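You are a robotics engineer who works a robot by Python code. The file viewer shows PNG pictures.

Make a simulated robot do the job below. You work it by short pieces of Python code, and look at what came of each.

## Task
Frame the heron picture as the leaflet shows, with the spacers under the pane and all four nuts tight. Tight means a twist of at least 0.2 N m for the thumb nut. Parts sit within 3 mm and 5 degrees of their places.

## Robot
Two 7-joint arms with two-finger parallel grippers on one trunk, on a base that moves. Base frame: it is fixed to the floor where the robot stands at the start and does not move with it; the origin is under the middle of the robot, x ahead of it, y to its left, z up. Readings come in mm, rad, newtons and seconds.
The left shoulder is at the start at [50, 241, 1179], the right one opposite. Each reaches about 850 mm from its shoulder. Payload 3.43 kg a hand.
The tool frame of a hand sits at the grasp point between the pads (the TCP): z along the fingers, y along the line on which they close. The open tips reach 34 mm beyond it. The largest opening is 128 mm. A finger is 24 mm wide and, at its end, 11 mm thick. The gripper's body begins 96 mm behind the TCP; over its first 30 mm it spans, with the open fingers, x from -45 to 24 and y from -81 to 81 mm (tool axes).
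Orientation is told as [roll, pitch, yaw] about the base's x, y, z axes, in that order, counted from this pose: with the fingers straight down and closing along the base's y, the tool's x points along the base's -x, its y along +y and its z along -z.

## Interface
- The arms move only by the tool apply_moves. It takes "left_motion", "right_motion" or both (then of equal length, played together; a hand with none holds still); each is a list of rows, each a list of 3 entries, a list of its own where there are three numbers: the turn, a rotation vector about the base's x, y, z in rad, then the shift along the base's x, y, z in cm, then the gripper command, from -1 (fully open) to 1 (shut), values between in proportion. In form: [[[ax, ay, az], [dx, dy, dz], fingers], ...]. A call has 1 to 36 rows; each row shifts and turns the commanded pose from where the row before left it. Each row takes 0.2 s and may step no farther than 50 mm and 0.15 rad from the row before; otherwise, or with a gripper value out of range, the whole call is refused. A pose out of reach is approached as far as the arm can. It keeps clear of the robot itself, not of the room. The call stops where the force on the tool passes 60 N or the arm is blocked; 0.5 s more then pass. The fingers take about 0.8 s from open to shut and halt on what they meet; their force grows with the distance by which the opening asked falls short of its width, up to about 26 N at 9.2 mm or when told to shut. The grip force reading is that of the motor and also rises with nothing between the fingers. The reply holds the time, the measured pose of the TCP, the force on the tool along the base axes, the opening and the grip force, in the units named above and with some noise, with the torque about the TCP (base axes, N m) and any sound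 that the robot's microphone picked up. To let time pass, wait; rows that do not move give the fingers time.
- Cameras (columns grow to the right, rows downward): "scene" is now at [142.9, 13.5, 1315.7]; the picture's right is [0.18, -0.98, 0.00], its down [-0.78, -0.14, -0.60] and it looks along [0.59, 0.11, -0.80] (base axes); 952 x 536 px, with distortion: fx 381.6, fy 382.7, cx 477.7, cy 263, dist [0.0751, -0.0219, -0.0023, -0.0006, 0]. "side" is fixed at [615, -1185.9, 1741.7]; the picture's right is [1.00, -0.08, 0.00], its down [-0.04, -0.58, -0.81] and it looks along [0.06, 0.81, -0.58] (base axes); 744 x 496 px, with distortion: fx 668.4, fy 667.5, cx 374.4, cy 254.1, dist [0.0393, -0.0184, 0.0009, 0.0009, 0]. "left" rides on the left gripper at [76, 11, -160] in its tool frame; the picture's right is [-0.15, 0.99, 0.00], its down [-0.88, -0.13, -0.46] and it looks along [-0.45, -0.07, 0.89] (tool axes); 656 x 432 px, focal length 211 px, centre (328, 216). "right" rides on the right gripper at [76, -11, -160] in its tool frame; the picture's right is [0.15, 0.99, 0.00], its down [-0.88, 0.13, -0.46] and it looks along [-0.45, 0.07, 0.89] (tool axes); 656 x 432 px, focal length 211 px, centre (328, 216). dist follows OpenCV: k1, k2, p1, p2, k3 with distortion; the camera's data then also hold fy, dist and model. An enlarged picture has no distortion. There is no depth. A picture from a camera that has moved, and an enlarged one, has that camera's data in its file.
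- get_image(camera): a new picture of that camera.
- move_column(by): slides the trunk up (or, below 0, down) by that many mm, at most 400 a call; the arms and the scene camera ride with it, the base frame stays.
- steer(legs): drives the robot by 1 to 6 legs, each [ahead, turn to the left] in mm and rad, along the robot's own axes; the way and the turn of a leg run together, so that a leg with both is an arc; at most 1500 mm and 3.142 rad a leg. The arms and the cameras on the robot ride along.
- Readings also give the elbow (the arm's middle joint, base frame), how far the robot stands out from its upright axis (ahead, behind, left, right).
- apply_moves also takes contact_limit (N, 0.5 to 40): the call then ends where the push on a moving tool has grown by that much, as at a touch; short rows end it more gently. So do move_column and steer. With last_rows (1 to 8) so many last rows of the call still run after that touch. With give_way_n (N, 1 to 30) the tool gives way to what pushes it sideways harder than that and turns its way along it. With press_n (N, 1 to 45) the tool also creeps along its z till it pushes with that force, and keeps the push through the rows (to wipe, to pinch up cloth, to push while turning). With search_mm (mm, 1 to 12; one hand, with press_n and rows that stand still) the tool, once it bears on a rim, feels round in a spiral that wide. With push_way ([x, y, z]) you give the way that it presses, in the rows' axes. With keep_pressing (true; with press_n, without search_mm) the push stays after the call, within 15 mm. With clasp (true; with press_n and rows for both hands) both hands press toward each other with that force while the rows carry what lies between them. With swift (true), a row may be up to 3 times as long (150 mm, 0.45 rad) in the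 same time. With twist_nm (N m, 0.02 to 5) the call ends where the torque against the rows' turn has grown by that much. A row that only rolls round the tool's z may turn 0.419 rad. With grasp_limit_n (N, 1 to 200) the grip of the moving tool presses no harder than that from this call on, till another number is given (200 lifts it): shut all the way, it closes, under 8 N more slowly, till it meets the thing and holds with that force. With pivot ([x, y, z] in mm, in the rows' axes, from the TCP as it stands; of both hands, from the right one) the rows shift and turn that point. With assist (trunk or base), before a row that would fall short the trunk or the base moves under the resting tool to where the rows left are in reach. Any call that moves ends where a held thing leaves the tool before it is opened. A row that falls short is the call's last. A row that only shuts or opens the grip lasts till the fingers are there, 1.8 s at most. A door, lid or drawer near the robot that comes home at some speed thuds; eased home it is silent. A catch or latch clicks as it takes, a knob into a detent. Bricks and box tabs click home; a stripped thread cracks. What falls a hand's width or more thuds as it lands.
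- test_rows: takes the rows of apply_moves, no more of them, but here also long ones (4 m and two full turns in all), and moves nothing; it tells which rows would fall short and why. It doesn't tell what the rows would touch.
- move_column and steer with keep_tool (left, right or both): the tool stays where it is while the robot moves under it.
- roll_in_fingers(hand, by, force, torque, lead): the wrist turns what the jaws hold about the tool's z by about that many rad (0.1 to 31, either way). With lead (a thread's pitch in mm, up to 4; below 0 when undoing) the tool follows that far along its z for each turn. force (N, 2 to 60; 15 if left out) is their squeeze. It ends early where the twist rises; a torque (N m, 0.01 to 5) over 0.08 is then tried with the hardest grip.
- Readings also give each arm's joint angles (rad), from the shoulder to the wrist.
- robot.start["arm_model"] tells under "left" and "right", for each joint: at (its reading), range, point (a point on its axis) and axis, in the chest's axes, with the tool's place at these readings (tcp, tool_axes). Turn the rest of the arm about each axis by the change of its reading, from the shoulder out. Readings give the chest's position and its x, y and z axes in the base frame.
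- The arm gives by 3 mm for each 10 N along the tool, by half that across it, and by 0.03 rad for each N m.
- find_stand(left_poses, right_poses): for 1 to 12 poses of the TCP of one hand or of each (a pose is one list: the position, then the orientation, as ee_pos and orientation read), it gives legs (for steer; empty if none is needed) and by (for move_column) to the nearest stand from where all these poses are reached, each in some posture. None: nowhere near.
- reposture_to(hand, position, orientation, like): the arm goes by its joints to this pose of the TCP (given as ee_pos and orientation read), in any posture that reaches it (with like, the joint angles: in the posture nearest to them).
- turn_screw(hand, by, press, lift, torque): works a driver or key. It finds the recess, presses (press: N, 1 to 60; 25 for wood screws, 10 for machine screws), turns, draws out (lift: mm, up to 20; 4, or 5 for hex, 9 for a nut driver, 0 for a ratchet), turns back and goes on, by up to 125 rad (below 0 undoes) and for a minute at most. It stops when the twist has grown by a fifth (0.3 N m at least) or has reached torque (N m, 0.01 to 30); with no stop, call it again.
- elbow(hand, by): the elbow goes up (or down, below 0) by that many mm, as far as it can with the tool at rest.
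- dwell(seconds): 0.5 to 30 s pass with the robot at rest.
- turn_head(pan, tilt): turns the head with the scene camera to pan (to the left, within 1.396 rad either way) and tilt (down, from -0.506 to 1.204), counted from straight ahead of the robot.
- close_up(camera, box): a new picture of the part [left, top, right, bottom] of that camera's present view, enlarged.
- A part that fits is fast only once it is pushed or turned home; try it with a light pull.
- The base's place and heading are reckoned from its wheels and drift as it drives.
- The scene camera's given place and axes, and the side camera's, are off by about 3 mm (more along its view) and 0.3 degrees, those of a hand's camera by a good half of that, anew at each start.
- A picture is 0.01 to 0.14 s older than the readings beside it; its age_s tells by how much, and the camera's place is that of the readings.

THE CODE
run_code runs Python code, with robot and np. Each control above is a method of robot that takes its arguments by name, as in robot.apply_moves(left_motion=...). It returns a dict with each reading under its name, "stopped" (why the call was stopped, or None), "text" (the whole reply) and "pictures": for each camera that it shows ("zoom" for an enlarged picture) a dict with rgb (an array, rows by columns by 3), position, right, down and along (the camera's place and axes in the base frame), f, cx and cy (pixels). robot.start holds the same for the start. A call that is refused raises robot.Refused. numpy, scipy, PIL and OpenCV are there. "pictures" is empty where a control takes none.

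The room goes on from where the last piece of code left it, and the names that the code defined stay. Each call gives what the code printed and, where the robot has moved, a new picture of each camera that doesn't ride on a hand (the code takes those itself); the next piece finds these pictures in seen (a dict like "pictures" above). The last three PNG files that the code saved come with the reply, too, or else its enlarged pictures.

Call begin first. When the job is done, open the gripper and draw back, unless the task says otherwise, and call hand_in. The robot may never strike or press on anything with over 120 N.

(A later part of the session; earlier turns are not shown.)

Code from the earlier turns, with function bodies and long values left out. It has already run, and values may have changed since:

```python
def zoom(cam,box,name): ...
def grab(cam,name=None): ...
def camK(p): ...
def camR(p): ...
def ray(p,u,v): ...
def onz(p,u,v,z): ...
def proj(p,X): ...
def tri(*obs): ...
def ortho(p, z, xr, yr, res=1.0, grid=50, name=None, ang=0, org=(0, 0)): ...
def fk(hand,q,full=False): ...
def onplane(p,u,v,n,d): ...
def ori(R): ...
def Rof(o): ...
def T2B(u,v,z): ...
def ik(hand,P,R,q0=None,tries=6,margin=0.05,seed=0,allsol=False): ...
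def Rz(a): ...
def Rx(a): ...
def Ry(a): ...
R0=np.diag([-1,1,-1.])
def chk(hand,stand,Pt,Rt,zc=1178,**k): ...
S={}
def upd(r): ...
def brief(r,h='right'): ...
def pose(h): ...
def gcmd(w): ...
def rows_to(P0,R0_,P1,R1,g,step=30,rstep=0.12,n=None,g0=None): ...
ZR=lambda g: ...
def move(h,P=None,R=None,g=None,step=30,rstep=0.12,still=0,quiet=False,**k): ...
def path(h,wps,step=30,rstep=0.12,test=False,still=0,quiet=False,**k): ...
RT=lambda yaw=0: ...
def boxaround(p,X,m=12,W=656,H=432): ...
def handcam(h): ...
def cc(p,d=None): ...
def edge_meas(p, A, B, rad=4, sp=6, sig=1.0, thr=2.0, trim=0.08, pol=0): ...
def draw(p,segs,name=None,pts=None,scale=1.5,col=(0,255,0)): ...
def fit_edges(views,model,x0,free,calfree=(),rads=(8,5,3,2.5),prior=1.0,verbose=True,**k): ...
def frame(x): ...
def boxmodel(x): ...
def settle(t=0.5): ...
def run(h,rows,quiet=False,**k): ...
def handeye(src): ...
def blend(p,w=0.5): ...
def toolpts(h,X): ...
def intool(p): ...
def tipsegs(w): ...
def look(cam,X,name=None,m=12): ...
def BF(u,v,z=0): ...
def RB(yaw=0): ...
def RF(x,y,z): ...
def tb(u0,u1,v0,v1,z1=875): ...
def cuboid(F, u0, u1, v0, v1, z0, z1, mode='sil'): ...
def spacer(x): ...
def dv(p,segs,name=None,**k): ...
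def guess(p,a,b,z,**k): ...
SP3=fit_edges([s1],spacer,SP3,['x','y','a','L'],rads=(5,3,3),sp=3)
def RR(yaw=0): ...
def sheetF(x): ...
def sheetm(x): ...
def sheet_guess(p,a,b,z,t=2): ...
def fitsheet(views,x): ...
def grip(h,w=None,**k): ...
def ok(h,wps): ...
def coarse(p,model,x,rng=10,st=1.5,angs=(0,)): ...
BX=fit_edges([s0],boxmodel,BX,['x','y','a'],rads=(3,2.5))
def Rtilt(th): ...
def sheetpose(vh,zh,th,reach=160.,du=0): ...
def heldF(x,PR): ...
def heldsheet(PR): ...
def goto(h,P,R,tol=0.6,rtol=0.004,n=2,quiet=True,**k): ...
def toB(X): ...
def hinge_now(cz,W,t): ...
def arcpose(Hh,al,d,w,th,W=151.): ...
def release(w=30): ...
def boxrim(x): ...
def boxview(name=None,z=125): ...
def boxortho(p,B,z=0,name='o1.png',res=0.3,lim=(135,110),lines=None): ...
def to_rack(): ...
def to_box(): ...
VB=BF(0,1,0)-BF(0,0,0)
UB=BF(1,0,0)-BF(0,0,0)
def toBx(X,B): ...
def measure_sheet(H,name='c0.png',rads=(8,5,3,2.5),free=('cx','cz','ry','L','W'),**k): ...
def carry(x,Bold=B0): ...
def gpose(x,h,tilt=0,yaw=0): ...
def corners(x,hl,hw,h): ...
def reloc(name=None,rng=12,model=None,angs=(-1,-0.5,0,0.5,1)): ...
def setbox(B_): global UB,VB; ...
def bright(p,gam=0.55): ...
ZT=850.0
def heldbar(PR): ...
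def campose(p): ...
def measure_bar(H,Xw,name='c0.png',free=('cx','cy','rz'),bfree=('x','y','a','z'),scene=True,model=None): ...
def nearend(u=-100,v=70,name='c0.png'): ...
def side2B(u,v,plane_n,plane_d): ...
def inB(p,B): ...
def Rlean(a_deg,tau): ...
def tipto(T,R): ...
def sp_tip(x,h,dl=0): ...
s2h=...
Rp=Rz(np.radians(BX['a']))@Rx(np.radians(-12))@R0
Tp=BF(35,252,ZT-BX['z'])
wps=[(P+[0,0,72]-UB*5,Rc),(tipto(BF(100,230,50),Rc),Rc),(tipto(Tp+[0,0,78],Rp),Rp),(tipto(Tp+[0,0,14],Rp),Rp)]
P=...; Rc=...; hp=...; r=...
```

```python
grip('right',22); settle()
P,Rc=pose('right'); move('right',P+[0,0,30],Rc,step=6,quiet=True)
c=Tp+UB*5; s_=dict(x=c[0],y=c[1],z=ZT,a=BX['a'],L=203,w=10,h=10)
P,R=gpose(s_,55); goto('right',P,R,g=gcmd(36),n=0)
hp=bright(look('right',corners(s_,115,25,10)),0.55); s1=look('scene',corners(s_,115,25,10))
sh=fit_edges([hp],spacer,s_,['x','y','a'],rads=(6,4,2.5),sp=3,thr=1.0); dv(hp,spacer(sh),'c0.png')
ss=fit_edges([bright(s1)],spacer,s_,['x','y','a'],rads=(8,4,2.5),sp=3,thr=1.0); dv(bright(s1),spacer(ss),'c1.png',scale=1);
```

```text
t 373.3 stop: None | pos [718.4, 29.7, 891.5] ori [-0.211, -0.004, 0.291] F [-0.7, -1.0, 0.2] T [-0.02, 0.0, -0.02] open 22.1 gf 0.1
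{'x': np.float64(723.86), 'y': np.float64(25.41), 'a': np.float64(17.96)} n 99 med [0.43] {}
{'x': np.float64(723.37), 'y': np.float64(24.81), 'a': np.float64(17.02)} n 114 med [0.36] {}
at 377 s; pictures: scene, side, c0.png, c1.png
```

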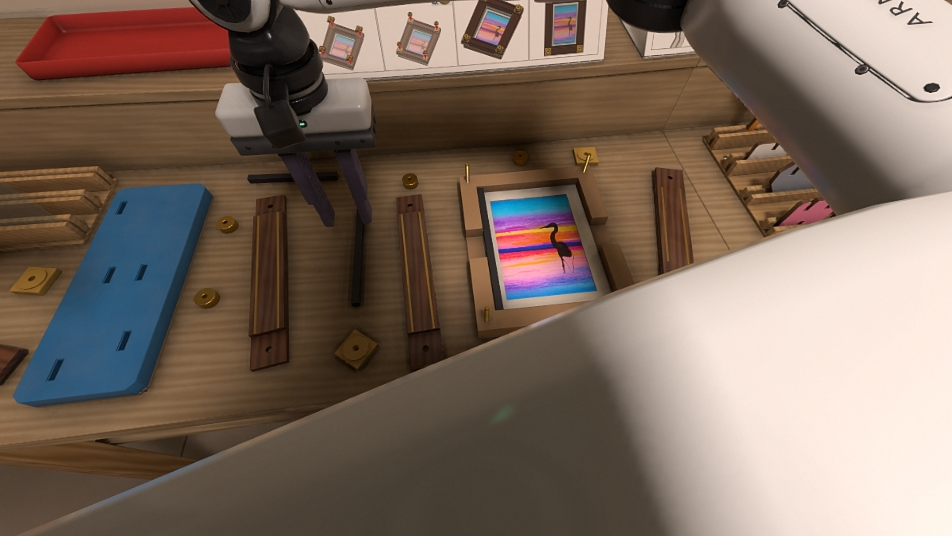

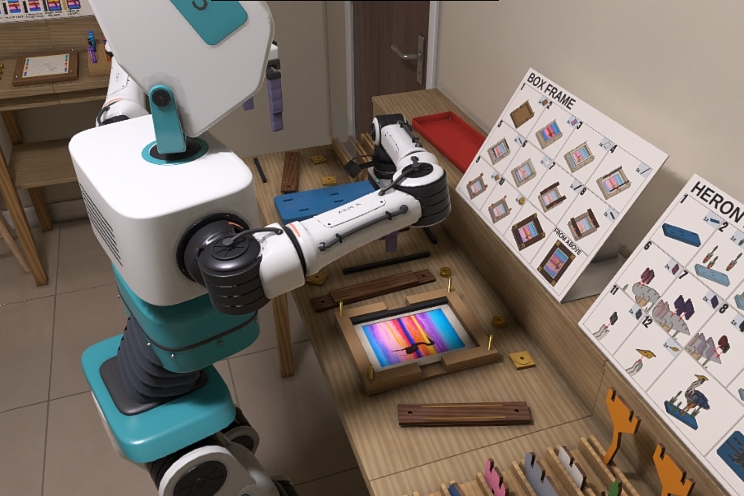

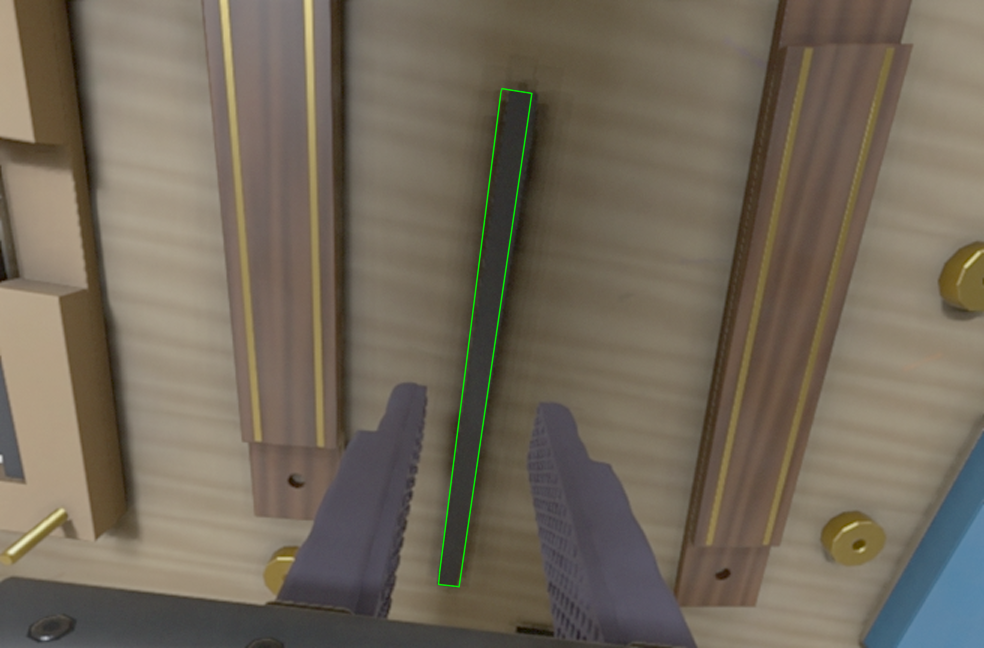

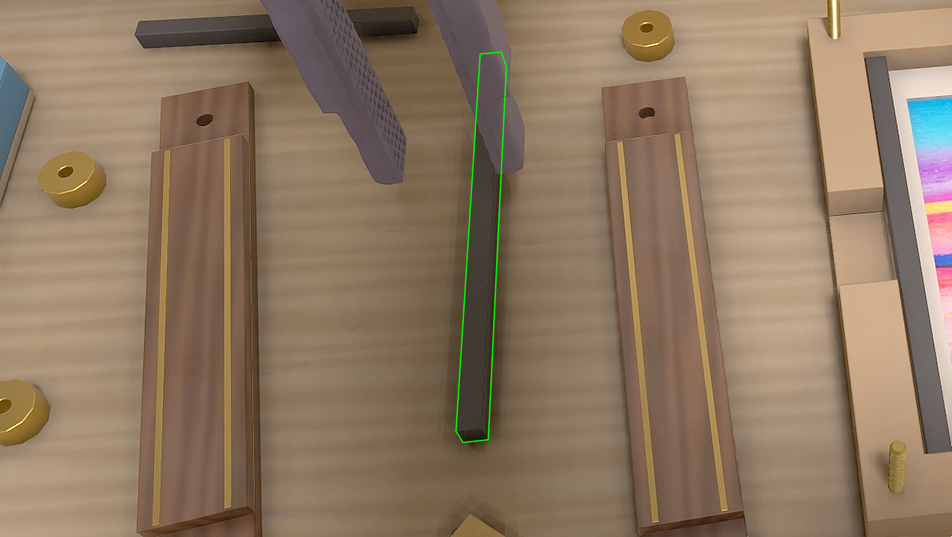

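```python
def pick(x,h,force,wmin,wmax,lift=80,yaw=0,hand='right',w=None):
    P,R=gpose(x,h+13,yaw=yaw)
    goto(hand,P,R,n=1,step=10,**({} if w is None else dict(g=gcmd(w))))
    r=move(hand,P-[0,0,13],R,step=1.2,contact_limit=3,quiet=True); r=settle(); print('tip h',r[hand+'_ee_pos'][2]-34-ZT)
    if r[hand+'_ee_pos'][2]-34-ZT>h+2.5: print('early contact'); return False
    r=grip(hand,grasp_limit_n=force,quiet=True); r=settle(); print('grip',r[hand+'_opening'],r[hand+'_gripper_force'],r[hand+'_mean force'])
    if not wmin<r[hand+'_opening']<wmax: return False
    P,R=pose(hand); move(hand,P+[0,0,12],R,step=4,quiet=True); move(hand,P+[0,0,lift],R,step=12,quiet=True); r=settle(); print('lifted',r[hand+'_opening'],r[hand+'_mean force']); return wmin<r[hand+'_opening']<wmax
s_.update(x=723.6,y=25.2,a=17.2)
if pick(s_,1.5,12,6,12,lift=85):
    wps=[(BF(0,-68,35+50),RB(0)),(BF(0,-68,35+4),RB(0))]
    if ok('right',wps):
        goto('right',*wps[0],n=0,step=20); goto('right',*wps[1],n=1,step=8,quiet=False)
        HB=dict(cx=0,cy=0.8,cz=30,rx=0,ry=0,rz=-0.4,L=203)
        XW=np.array([BF(u,v,0) for u in(-128,110) for v in(20,-103)])
        HB,Bh,e=measure_bar(HB,XW)
        hp=nearend(v=-70,name='c1.png')
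        look('side',np.array([BF(u,v,0) for u in(-110,110) for v in(-40,-100)]),'c2.png');
```

```text
tip h 0.8999999999999773
grip 9.1 16.2 [0.39, -0.3, 2.87]
lifted 9.1 [-0.12, -0.32, -0.06]
t 396.4 stop: None | pos [780.3, -292.7, 918.2] ori [-0.004, 0.002, 0.295] F [-0.8, 0.4, -0.7] T [0.04, 0.0, -0.02] open 9.1 gf 15.7
{'cx': np.float64(1.95), 'cy': np.float64(0.41), 'rz': np.float64(-0.3)} n 66 med [0.31] {}
{'x': np.float64(757.57), 'y': np.float64(-228.11), 'a': np.float64(16.67), 'z': np.float64(878.14)} n 281 med [0.18] {}
hand: ends [array([102.37, -67.29,   4.3 ]), array([-100.62,  -69.07,    4.68])] mid [  0.88 -68.18   4.49]
at 396 s; pictures: scene, side, c0.png, c1.png, c2.png
```

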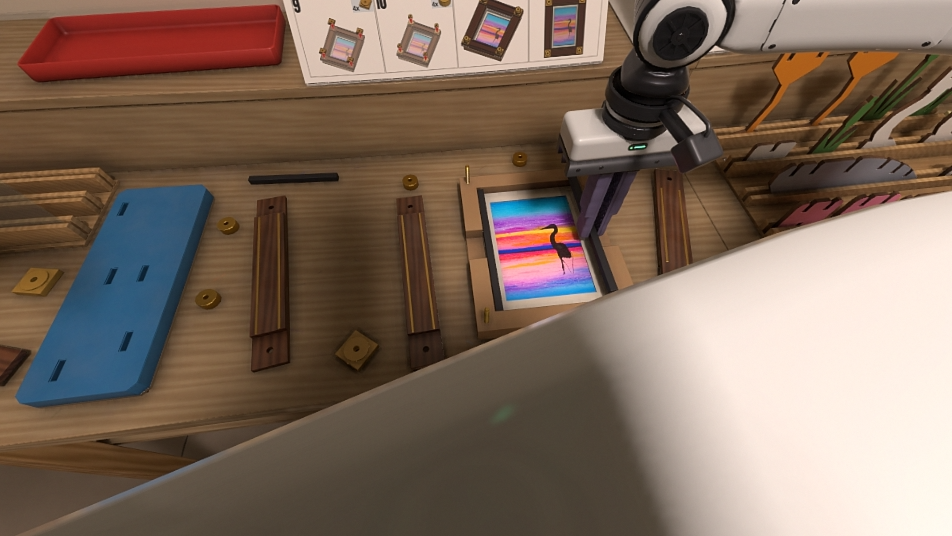

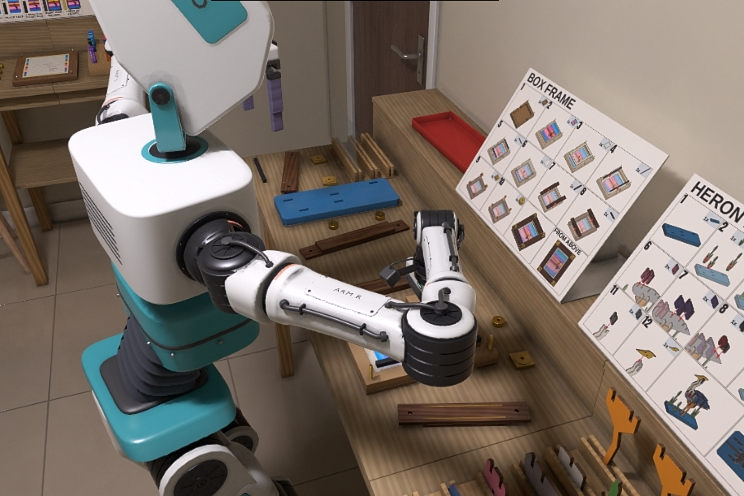

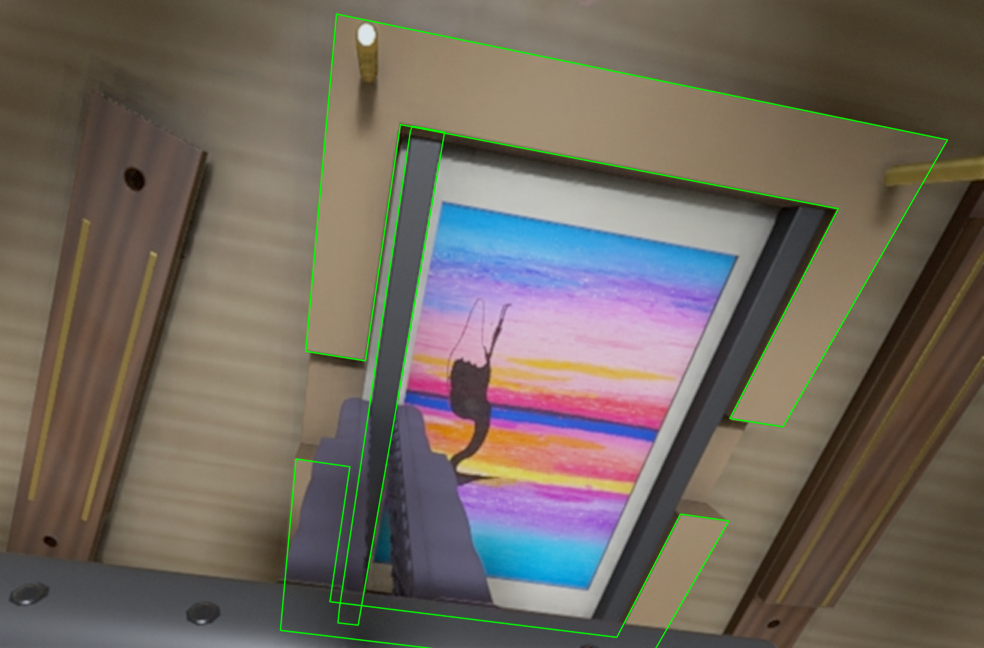

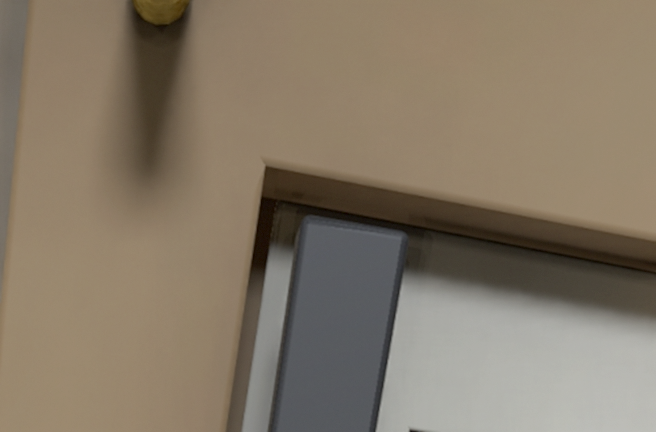

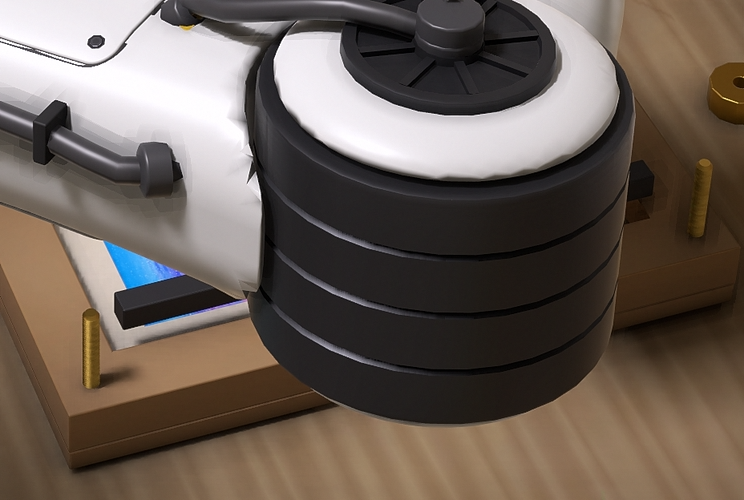

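```python
q=cc(hp); w_=toB(onz(q,355,180,BX['z'])); e_=toB(onz(q,355,222,BX['z']+14.5)); print(w_,e_)
gap=e_[0]-w_[0]; print('gap',gap)
P,R=pose('right')
r=move('right',P-UB*(gap-1.0)+[0,0,-2]-VB*1.5,Rz(np.radians(-0.5))@R,step=1.5); settle()
hp=nearend(v=-70,name='c1.png')
```

```text
[-103.96  -68.3     0.  ] [-98.82 -68.48  14.5 ]
gap 5.139386610326582
t 397.5 stop: None | pos [776.7, -296.0, 914.9] ori [-0.004, 0.001, 0.286] F [-0.2, 0.2, 0.8] T [0.0, 0.01, -0.03] open 9.1 gf 16.3
at 398 s; pictures: scene, side, c1.png
```

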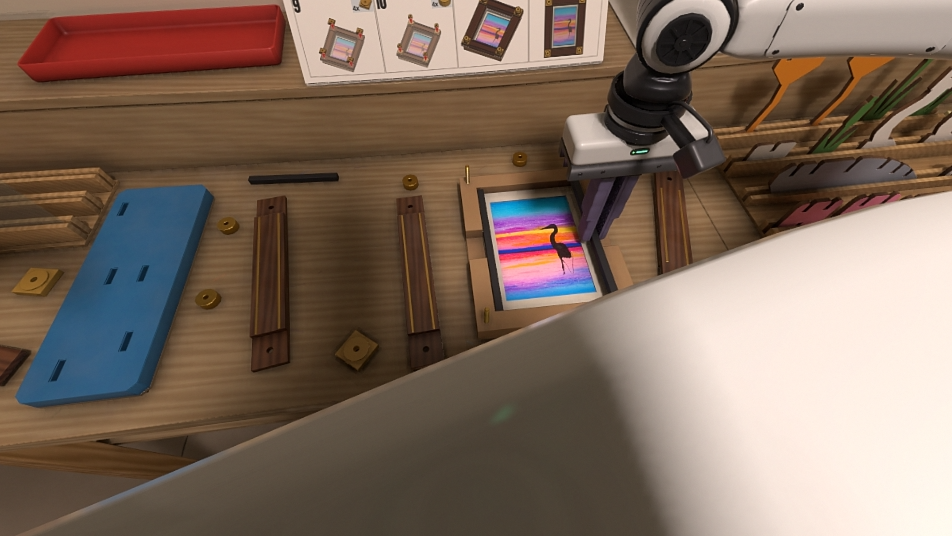

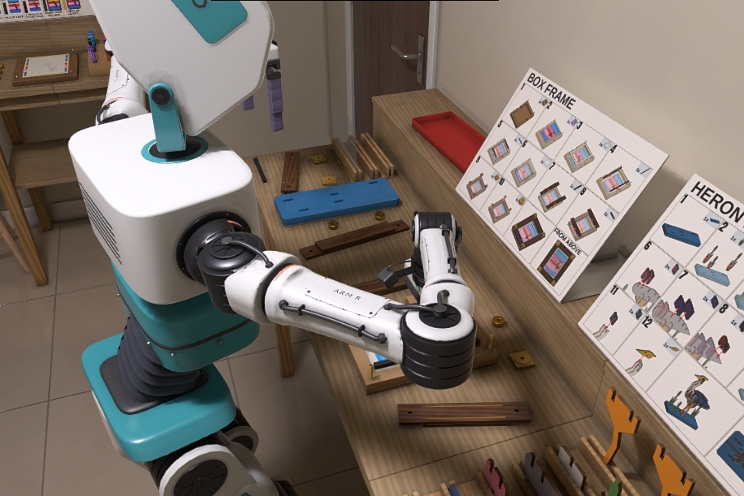

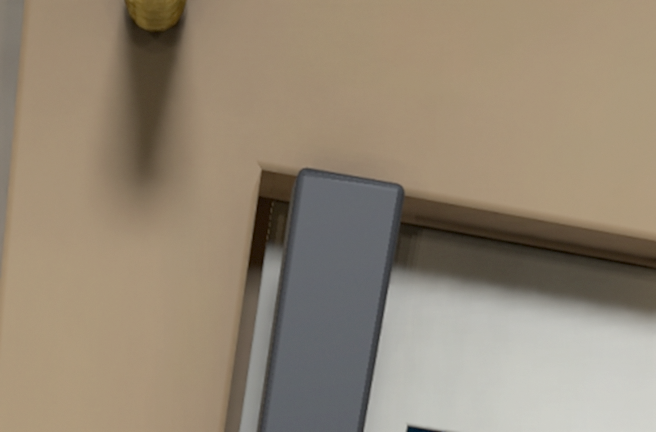

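```python
P,R=pose('right')
r=move('right',P+[0,0,-6],R,step=1,contact_limit=2.5); r=settle(0.8); print(r['right_mean force'],r['right_wrist_torque'])
hp=nearend(v=-70,name='c1.png')
if abs(r['right_mean force'][2])<0.9:
    HB,Bh,e=measure_bar(HB,XW,free=('cy','rz'))
```

```text
t 399.7 stop: None | pos [775.7, -295.7, 909.3] ori [-0.004, 0.001, 0.286] F [0.7, 0.0, 0.7] T [0.0, -0.01, 0.02] open 9.1 gf 16.2
[-0.12, 0.35, -0.12] [-0.03, 0.02, 0.04]
{'cy': np.float64(0.57), 'rz': np.float64(-0.41)} n 69 med [0.37] {}
{'x': np.float64(756.81), 'y': np.float64(-228.66), 'a': np.float64(16.71), 'z': np.float64(877.64)} n 282 med [0.16] {}
hand: ends [array([ 98.1 , -69.27,  -3.94]), array([-104.9 ,  -69.64,   -3.51])] mid [ -3.4  -69.46  -3.73]
at 401 s; pictures: scene, side, c1.png, c0.png
```

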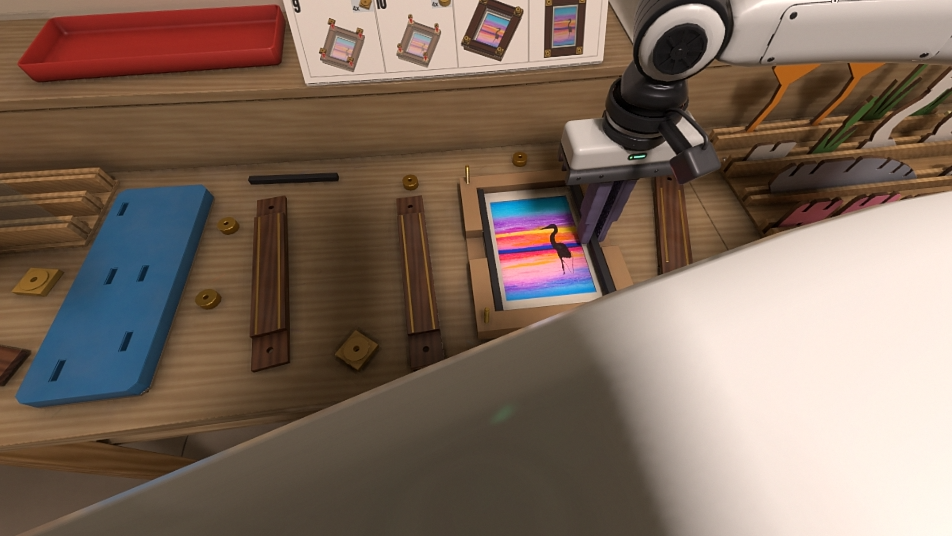

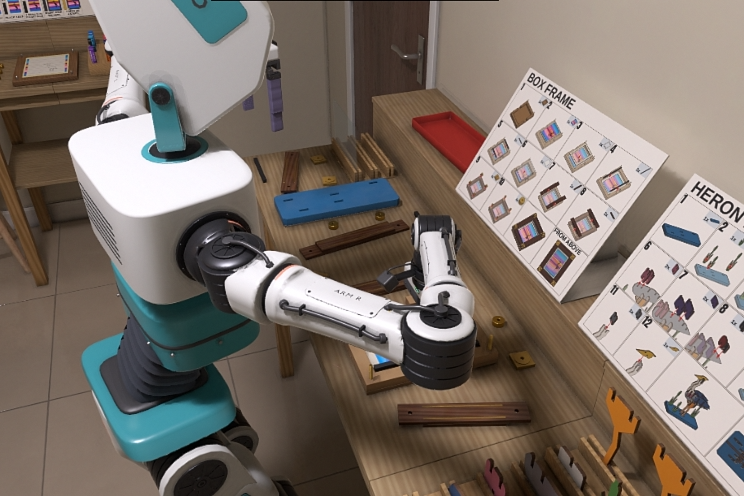

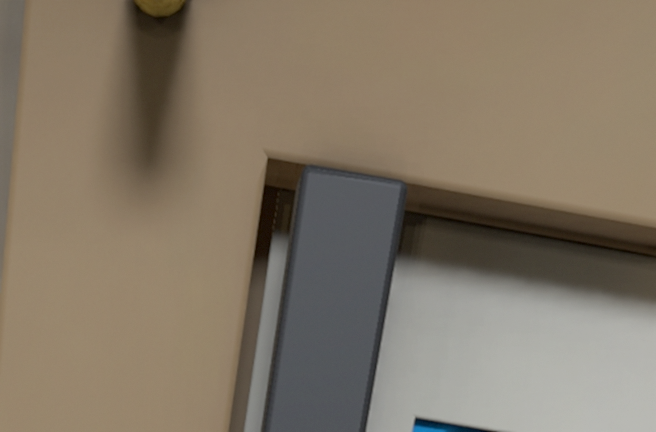

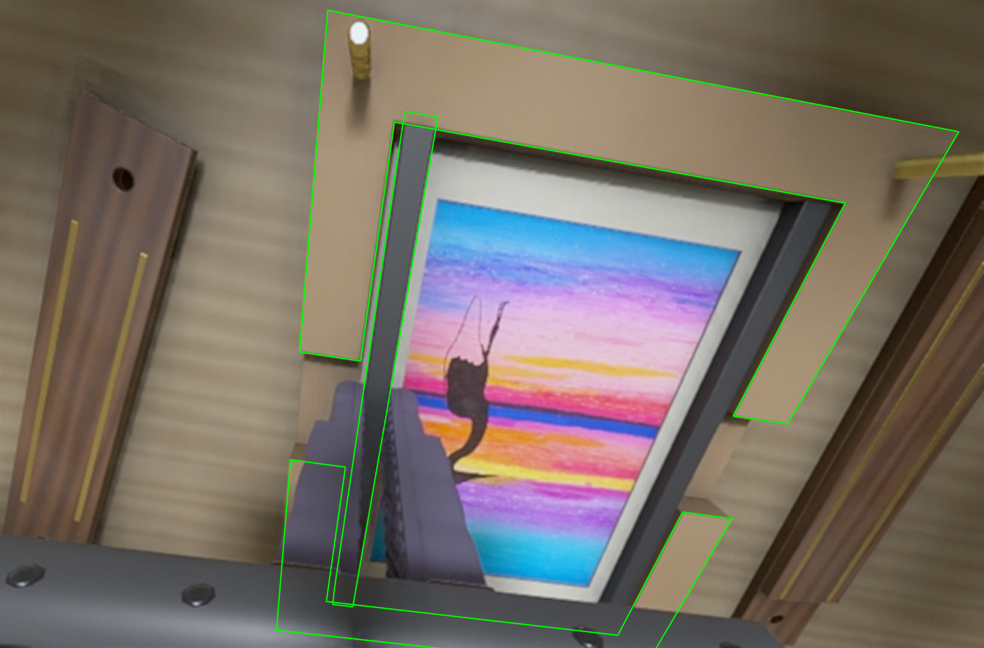

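```python
P,R=pose('right')
r=move('right',P-VB*2.7+[0,0,-5],R,step=0.8,contact_limit=3); settle()
P,R=pose('right')
r=move('right',P+[0,0,-7],R,step=0.6,contact_limit=3); r=settle(); print(toB(r['right_ee_pos']),r['right_mean force'],r['right_wrist_torque'])
hp=nearend(v=-70,name='c1.png')
if toB(r['right_ee_pos'])[2]<24.5:
    grip('right',18); settle()
    P,R=pose('right'); move('right',P+[0,0,30],R,step=5,quiet=True); move('right',P+[0,0,90],R,quiet=True)
    goto('right',BF(55,0,135),RB(0),g=-1,n=0); hb=look('right',np.array([BF(u,v,0) for u in(-135,135) for v in(-110,110)]),m=8)
    Bh=fit_edges([hb],boxrim,BX,['x','y','a','z'],rads=(4,2.5))
    boxortho(hb,Bh,-2.3,lines=[(-102.5,102.5,-77.5,77.5)])
```

```text
t 402.6 stop: None | pos [776.2, -299.0, 905.1] ori [-0.004, 0.001, 0.286] F [0.9, 0.2, 0.1] T [-0.01, 0.03, -0.03] open 9.1 gf 16.0
  >> ["stopped in row 9 (right hand): the force on the tool changed by as much as was asked; the commanded pose now lies on the row's line, as far along as the tool got"]
t 405.5 stop: stopped in row 9 (right hand): the force on the tool changed by as much as was asked; the commanded pose now lies on the row's line, as far along as the tool got | pos [776.8, -298.6, 899.9] ori [-0.004, 0.001, 0.286] F [-1.1, -0.3, 0.1] T [0.0, 0.0, -0.01] open 9.1 gf 16.5
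[ -3.04 -72.51  21.5 ] [-0.12, -0.26, 0.33] [0.01, 0.0, -0.02]
t 406.8 stop: None | pos [776.8, -298.6, 900.0] ori [-0.004, 0.001, 0.286] F [0.3, -0.7, 0.9] T [-0.03, 0.0, -0.02] open 18.4 gf 0.1
{'x': np.float64(758.66), 'y': np.float64(-228.04), 'a': np.float64(16.66), 'z': np.float64(878.45)} n 323 med [0.14] {}
at 412 s; pictures: scene, side, c1.png, o1.png
```

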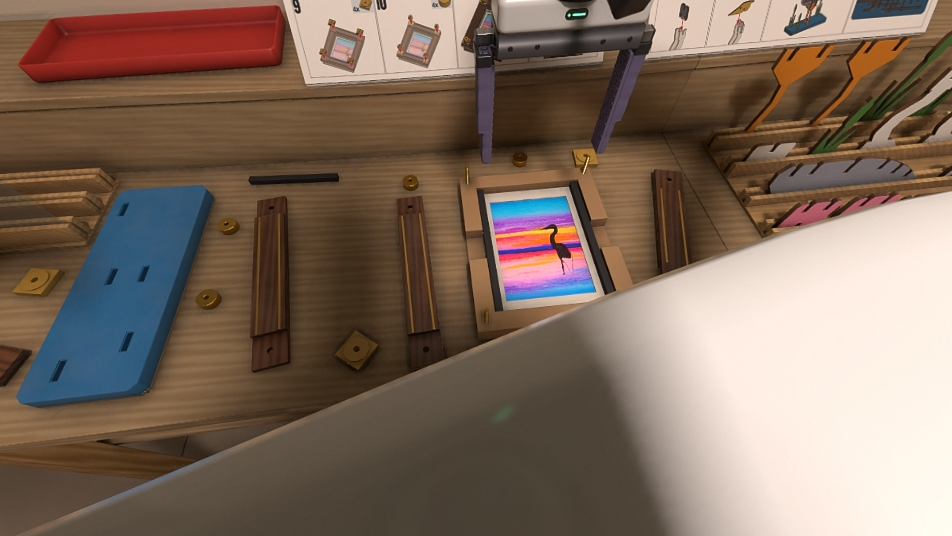

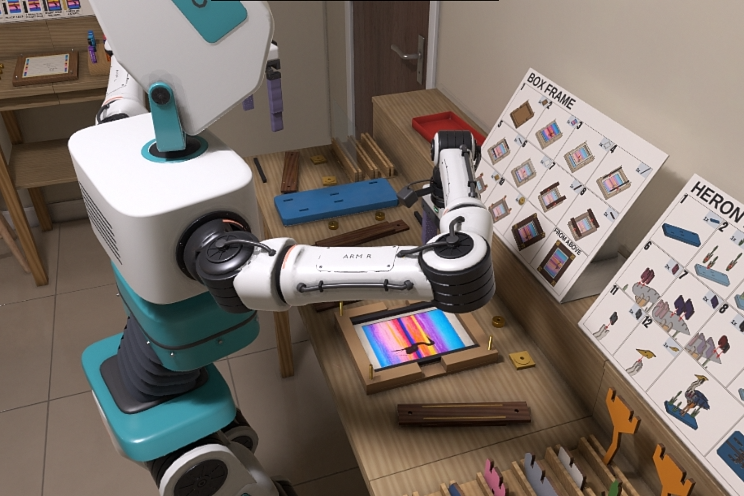

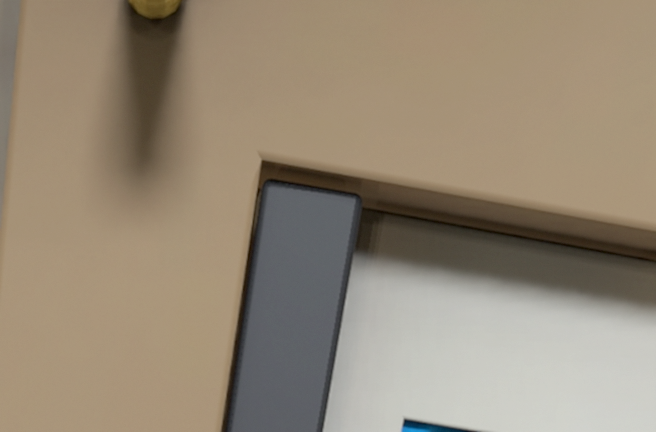

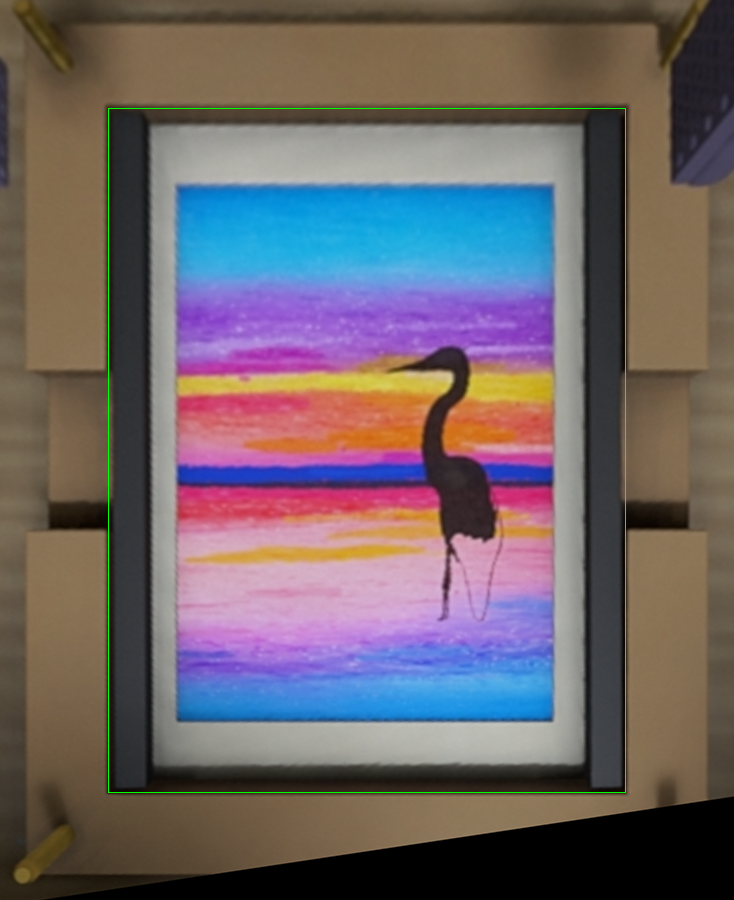

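```python
setbox(Bh)
goto('right',BF(0,45,34+25),RB(0),g=gcmd(4),n=0)
goto('right',BF(0,48,34-8),RB(0),step=5,n=1,contact_limit=3)
r=move('right',BF(0,56.5,34-8),RB(0),step=0.5,contact_limit=2); r=settle(); print(toB(r['right_ee_pos']),r['right_mean force'])
P,R=pose('right'); move('right',P-VB*4,R,quiet=True); move('right',P-VB*4+[0,0,40],R,step=8,quiet=True)
hp=nearend(v=70,name='c1.png')
move('right',BF(-20,60,170),RB(0),g=gcmd(18),quiet=True)
r=upd(robot.steer(legs=[[-25,0],[0,0.5]])); print(r['stopped'],r['robot x, y, heading'])
upd(robot.turn_head(pan=-0.45,tilt=0.85)); settle()
s3_=carry(SP3); s3_.update(z=ZT,L=132.5)
s1=look('scene',corners(s3_,150,60,10))
s3_=coarse(s1,spacer,s3_,rng=12,st=1,angs=(-1,0,1)); s3_=fit_edges([s1],spacer,s3_,['x','y','a','L'],rads=(4,2.5),sp=3)
dv(s1,spacer(s3_),'c0.png',scale=1); print(toB([s3_['x'],s3_['y'],ZT]))
```

```text
>> ["stopped in row 7 (right hand): the force on the tool changed by as much as was asked; the commanded pose now lies on the row's line, as far along as the tool got"]
t 415.6 stop: stopped in row 7 (right hand): the force on the tool changed by as much as was asked; the commanded pose now lies on the row's line, as far along as the tool got | pos [746.1, -182.9, 909.3] ori [-0.002, 0.001, 0.293] F [0.1, -0.6, 0.3] T [-0.01, 0.01, -0.02] open 36.4 gf 0.1
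  >> ["stopped in row 2 (right hand): the force on the tool changed by as much as was asked; the commanded pose now lies on the row's line, as far along as the tool got"]
t 416.7 stop: stopped in row 2 (right hand): the force on the tool changed by as much as was asked; the commanded pose now lies on the row's line, as far along as the tool got | pos [745.9, -182.7, 909.2] ori [0.0, 0.001, 0.293] F [0.0, -0.1, 0.0] T [0.0, 0.0, 0.0] open 11.8 gf 0.2
[ 0.86 47.07 30.8 ] [-0.9, -0.44, 1.9]
None [294.5, -256.2, 1.069]
{'x': np.float64(821.83), 'y': np.float64(170.18), 'a': np.float64(104.75), 'L': np.float64(130.0)} n 86 med [0.33] {}
[174.65 363.41 -28.4 ]
at 425 s; pictures: scene, side, c1.png, c0.png
```

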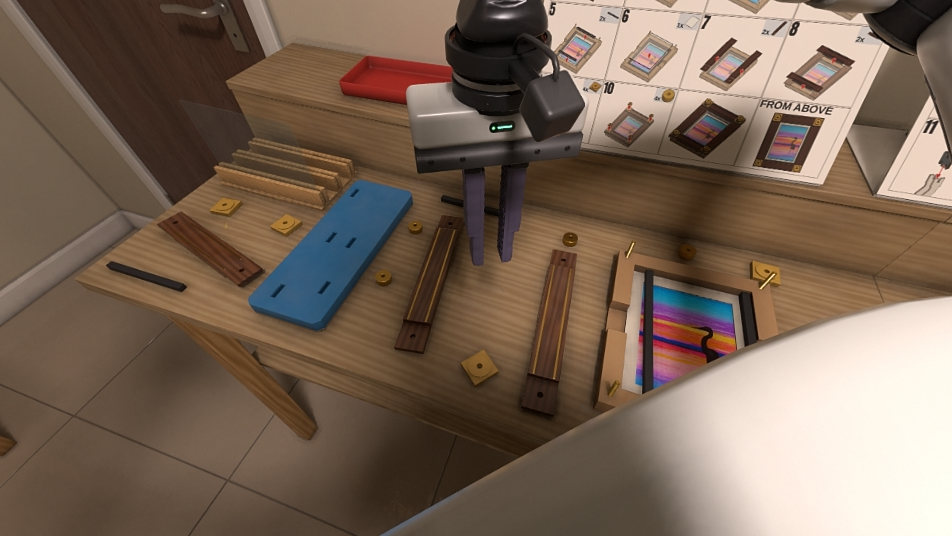

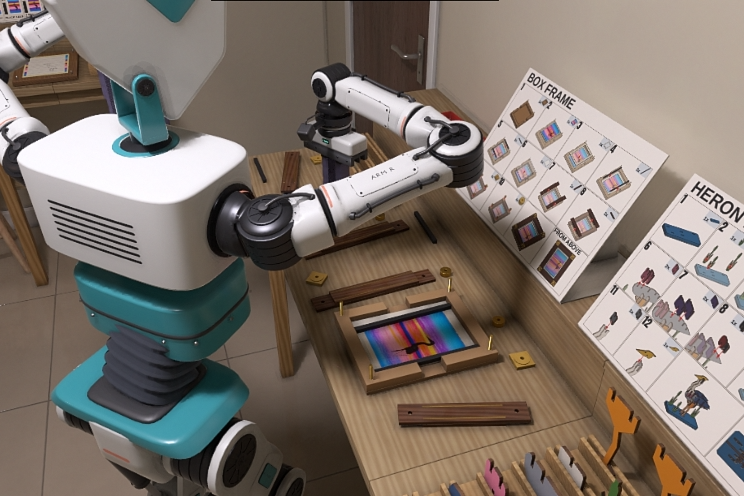

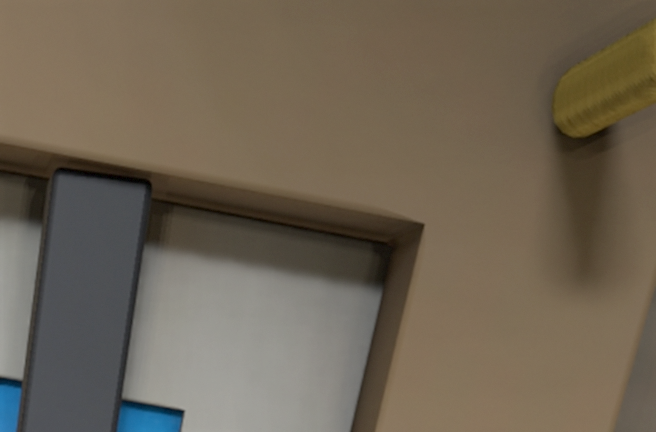

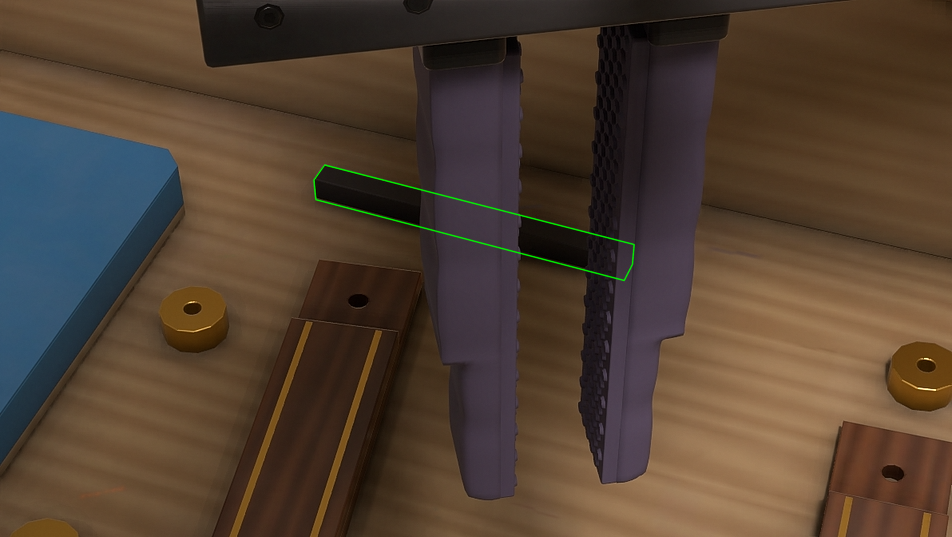

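```python
def setw(h,w,tol=1.5):
    for i in range(6):
        r=run(h,[ZR(gcmd(w))],quiet=True,grasp_limit_n=200) if i==0 else settle(0.5)
        if abs(r[h+'_opening']-w)<tol: return True
    print('opening',r[h+'_opening'],'not',w); return False
def handbox(P=None,R=None,name='o1.png',z=-2.3,model=None,rng=8):
    goto('right',BF(55,0,135) if P is None else P,RB(0) if R is None else R,n=0)
    hb=look('right',np.array([BF(u,v,0) for u in(-135,135) for v in(-110,110)]),m=8); model=model or boxrim
    Bh=coarse(hb,model,BX,rng=rng,st=1.5,angs=(-0.7,0,0.7)) if rng else dict(BX)
    Bh=fit_edges([hb],model,Bh,['x','y','a','z'],rads=(4,2.5))
    if name: boxortho(hb,Bh,z,name=name,lines=[(-102.5,102.5,-77.5,77.5)])
    return Bh,hb
setw('right',127)
if ok('right',[(BF(55,0,135),RB(0)),(BF(0,20,26),RB(0)),(BF(0,60,26),RB(0))]):
    Bh,hb=handbox()
```

```text
{'x': np.float64(758.28), 'y': np.float64(-226.71), 'a': np.float64(16.86), 'z': np.float64(878.42)} n 311 med [0.11] {}
at 429 s; pictures: scene, side, o1.png
```

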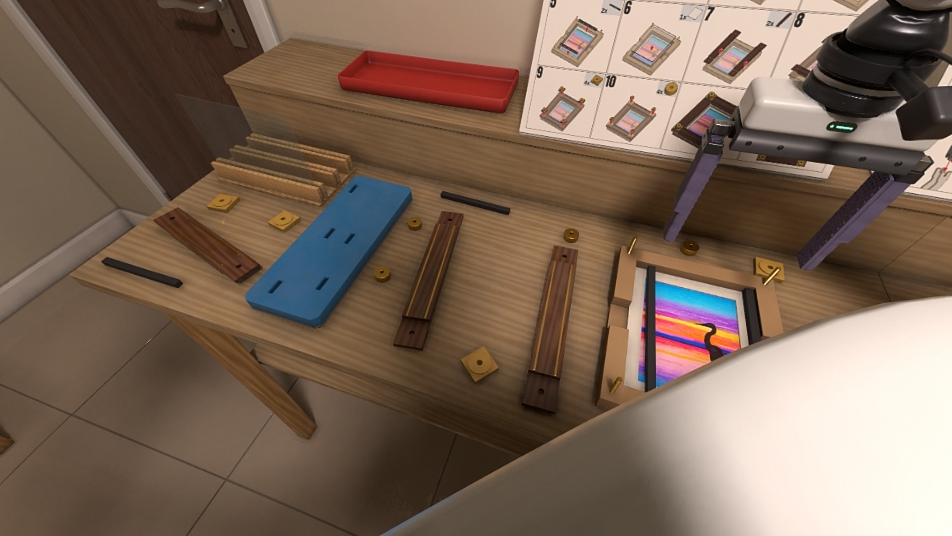

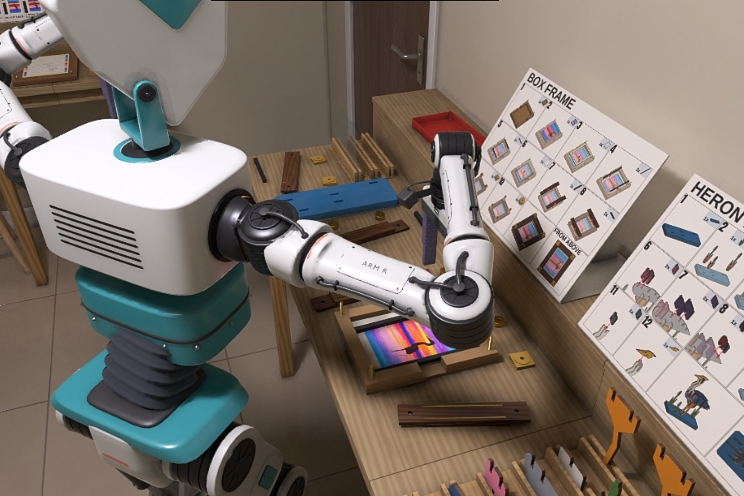

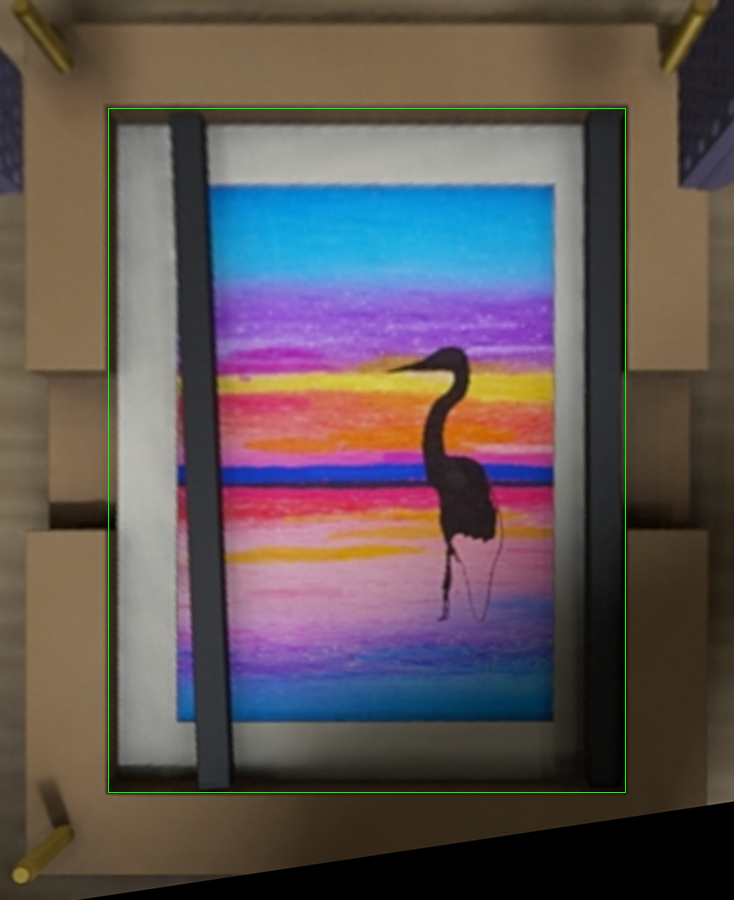

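```python
setbox(Bh)
if setw('right',4):
    goto('right',BF(0,20,34+20),RB(0),n=0)
    r=goto('right',BF(0,20,34-8.5),RB(0),step=4,n=1,contact_limit=3,quiet=False)
    if not r['stopped']:
        r=move('right',BF(0,50,34-8.5),RB(0),step=2,contact_limit=2.5); settle()
        if not r['stopped']: r=move('right',BF(0,57,34-8.5),RB(0),step=0.5,contact_limit=2); 
        r=settle(); print(toB(r['right_ee_pos']),r['right_mean force'])
    P,R=pose('right'); move('right',P-VB*4,R,quiet=True); move('right',P-VB*4+[0,0,40],R,step=8,quiet=True)
    move('right',BF(30,20,120),RB(0),quiet=True); setw('right',127)
    Bh,hb=handbox(rng=0)
```

```text
t 435.9 stop: None | pos [751.7, -209.5, 903.3] ori [0.004, -0.004, 0.296] F [0.9, -1.1, -0.7] T [0.02, -0.03, 0.03] open 3.7 gf 0.1
  >> ["stopped in row 11 (right hand): the force on the tool changed by as much as was asked; the commanded pose now lies on the row's line, as far along as the tool got"]
t 438.7 stop: stopped in row 11 (right hand): the force on the tool changed by as much as was asked; the commanded pose now lies on the row's line, as far along as the tool got | pos [746.8, -190.8, 902.8] ori [0.002, -0.003, 0.29] F [1.5, -1.1, 1.5] T [-0.02, -0.07, 0.0] open 3.4 gf 0.0
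[-0.57 37.7  24.4 ] [1.09, -1.18, 0.13]
{'x': np.float64(758.42), 'y': np.float64(-225.38), 'a': np.float64(16.92), 'z': np.float64(877.99)} n 321 med [0.12] {}
at 446 s; pictures: scene, side, o1.png
```

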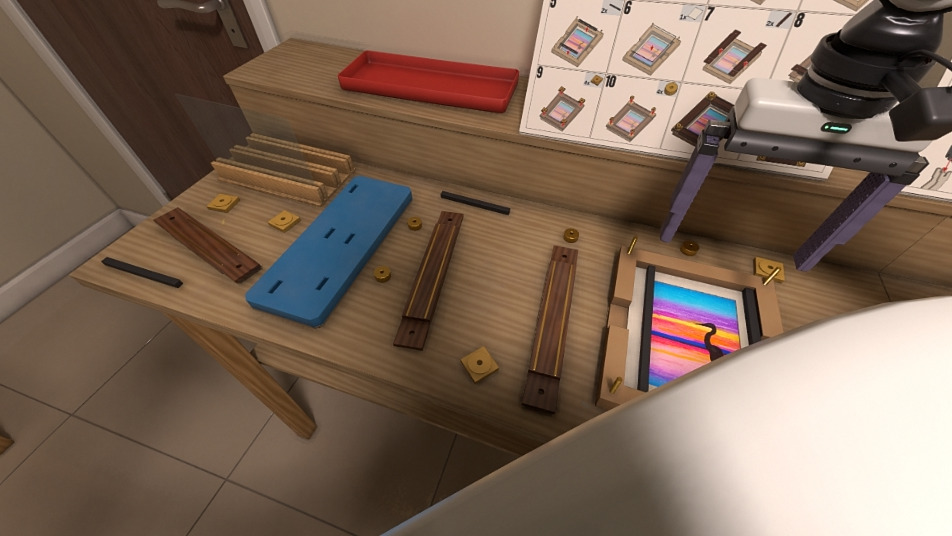

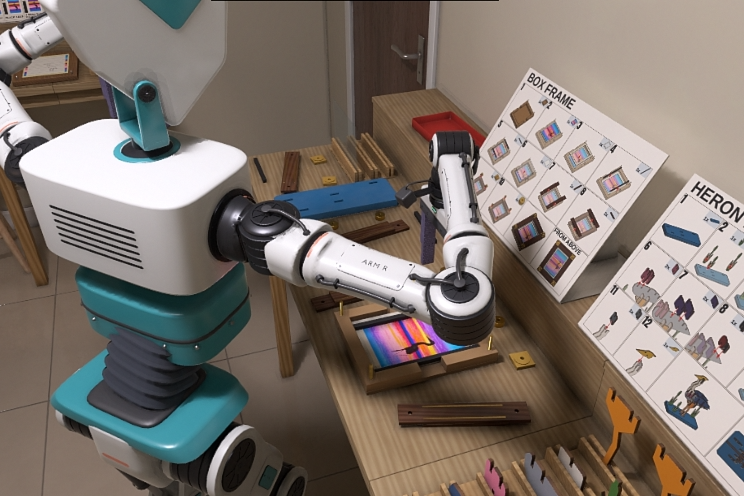

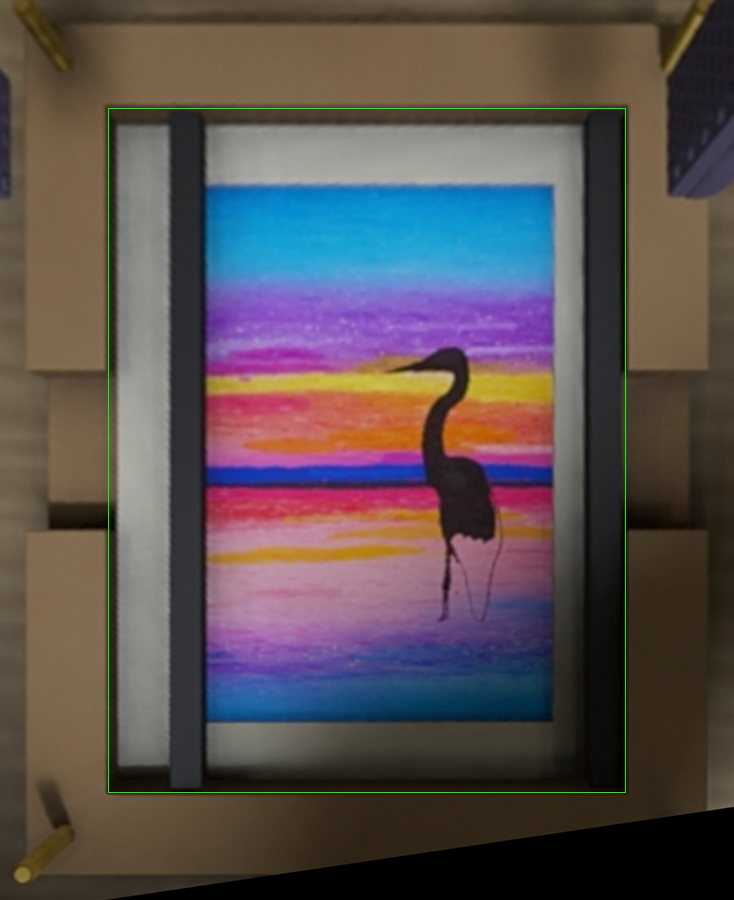

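```python
setbox(dict(x=(Bh['x']+BX['x'])/2,y=(Bh['y']+BX['y'])/2,a=16.89))
if setw('right',24):
    goto('right',BF(0,54,34+15),RB(0),n=0)
    r=goto('right',BF(0,54,34-10),RB(0),step=3,n=1,contact_limit=3,quiet=False)
    hp=look('right',toolpts('right',[[x,y,z] for x in(-30,50) for y in(-35,35) for z in(25,45)]),'c0.png')
    if not r['stopped']:
        r=grip('right',grasp_limit_n=12); r=settle(); print(r['right_opening'],r['right_mean force'])
        if 6<r['right_opening']<12:
            P,R=pose('right'); move('right',P+[0,0,3.5],R,step=1); settle()
            P,R=pose('right'); r=move('right',P+VB*17,R,step=1.5,contact_limit=2.5); settle()
            hp=nearend(v=70,name='c1.png')
```

```text
t 453.0 stop: None | pos [743.5, -173.6, 902.5] ori [-0.007, 0.005, 0.294] F [0.2, 0.5, -0.1] T [0.01, 0.03, 0.01] open 23.8 gf 0.0
t 454.4 stop: None | pos [743.5, -173.6, 902.5] ori [-0.007, 0.005, 0.294] F [-0.7, -0.7, 0.0] T [0.03, -0.02, 0.01] open 9.2 gf 16.1
9.2 [-0.42, 0.08, 0.62]
t 455.9 stop: None | pos [745.2, -174.4, 905.5] ori [-0.005, 0.004, 0.291] F [0.1, 0.2, 0.1] T [-0.03, 0.01, -0.02] open 9.2 gf 15.9
t 459.2 stop: None | pos [738.8, -157.8, 904.7] ori [-0.007, 0.001, 0.291] F [0.4, -0.5, 0.3] T [-0.02, 0.02, -0.01] open 9.2 gf 16.1
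at 460 s; pictures: scene, side, c0.png, c1.png
```

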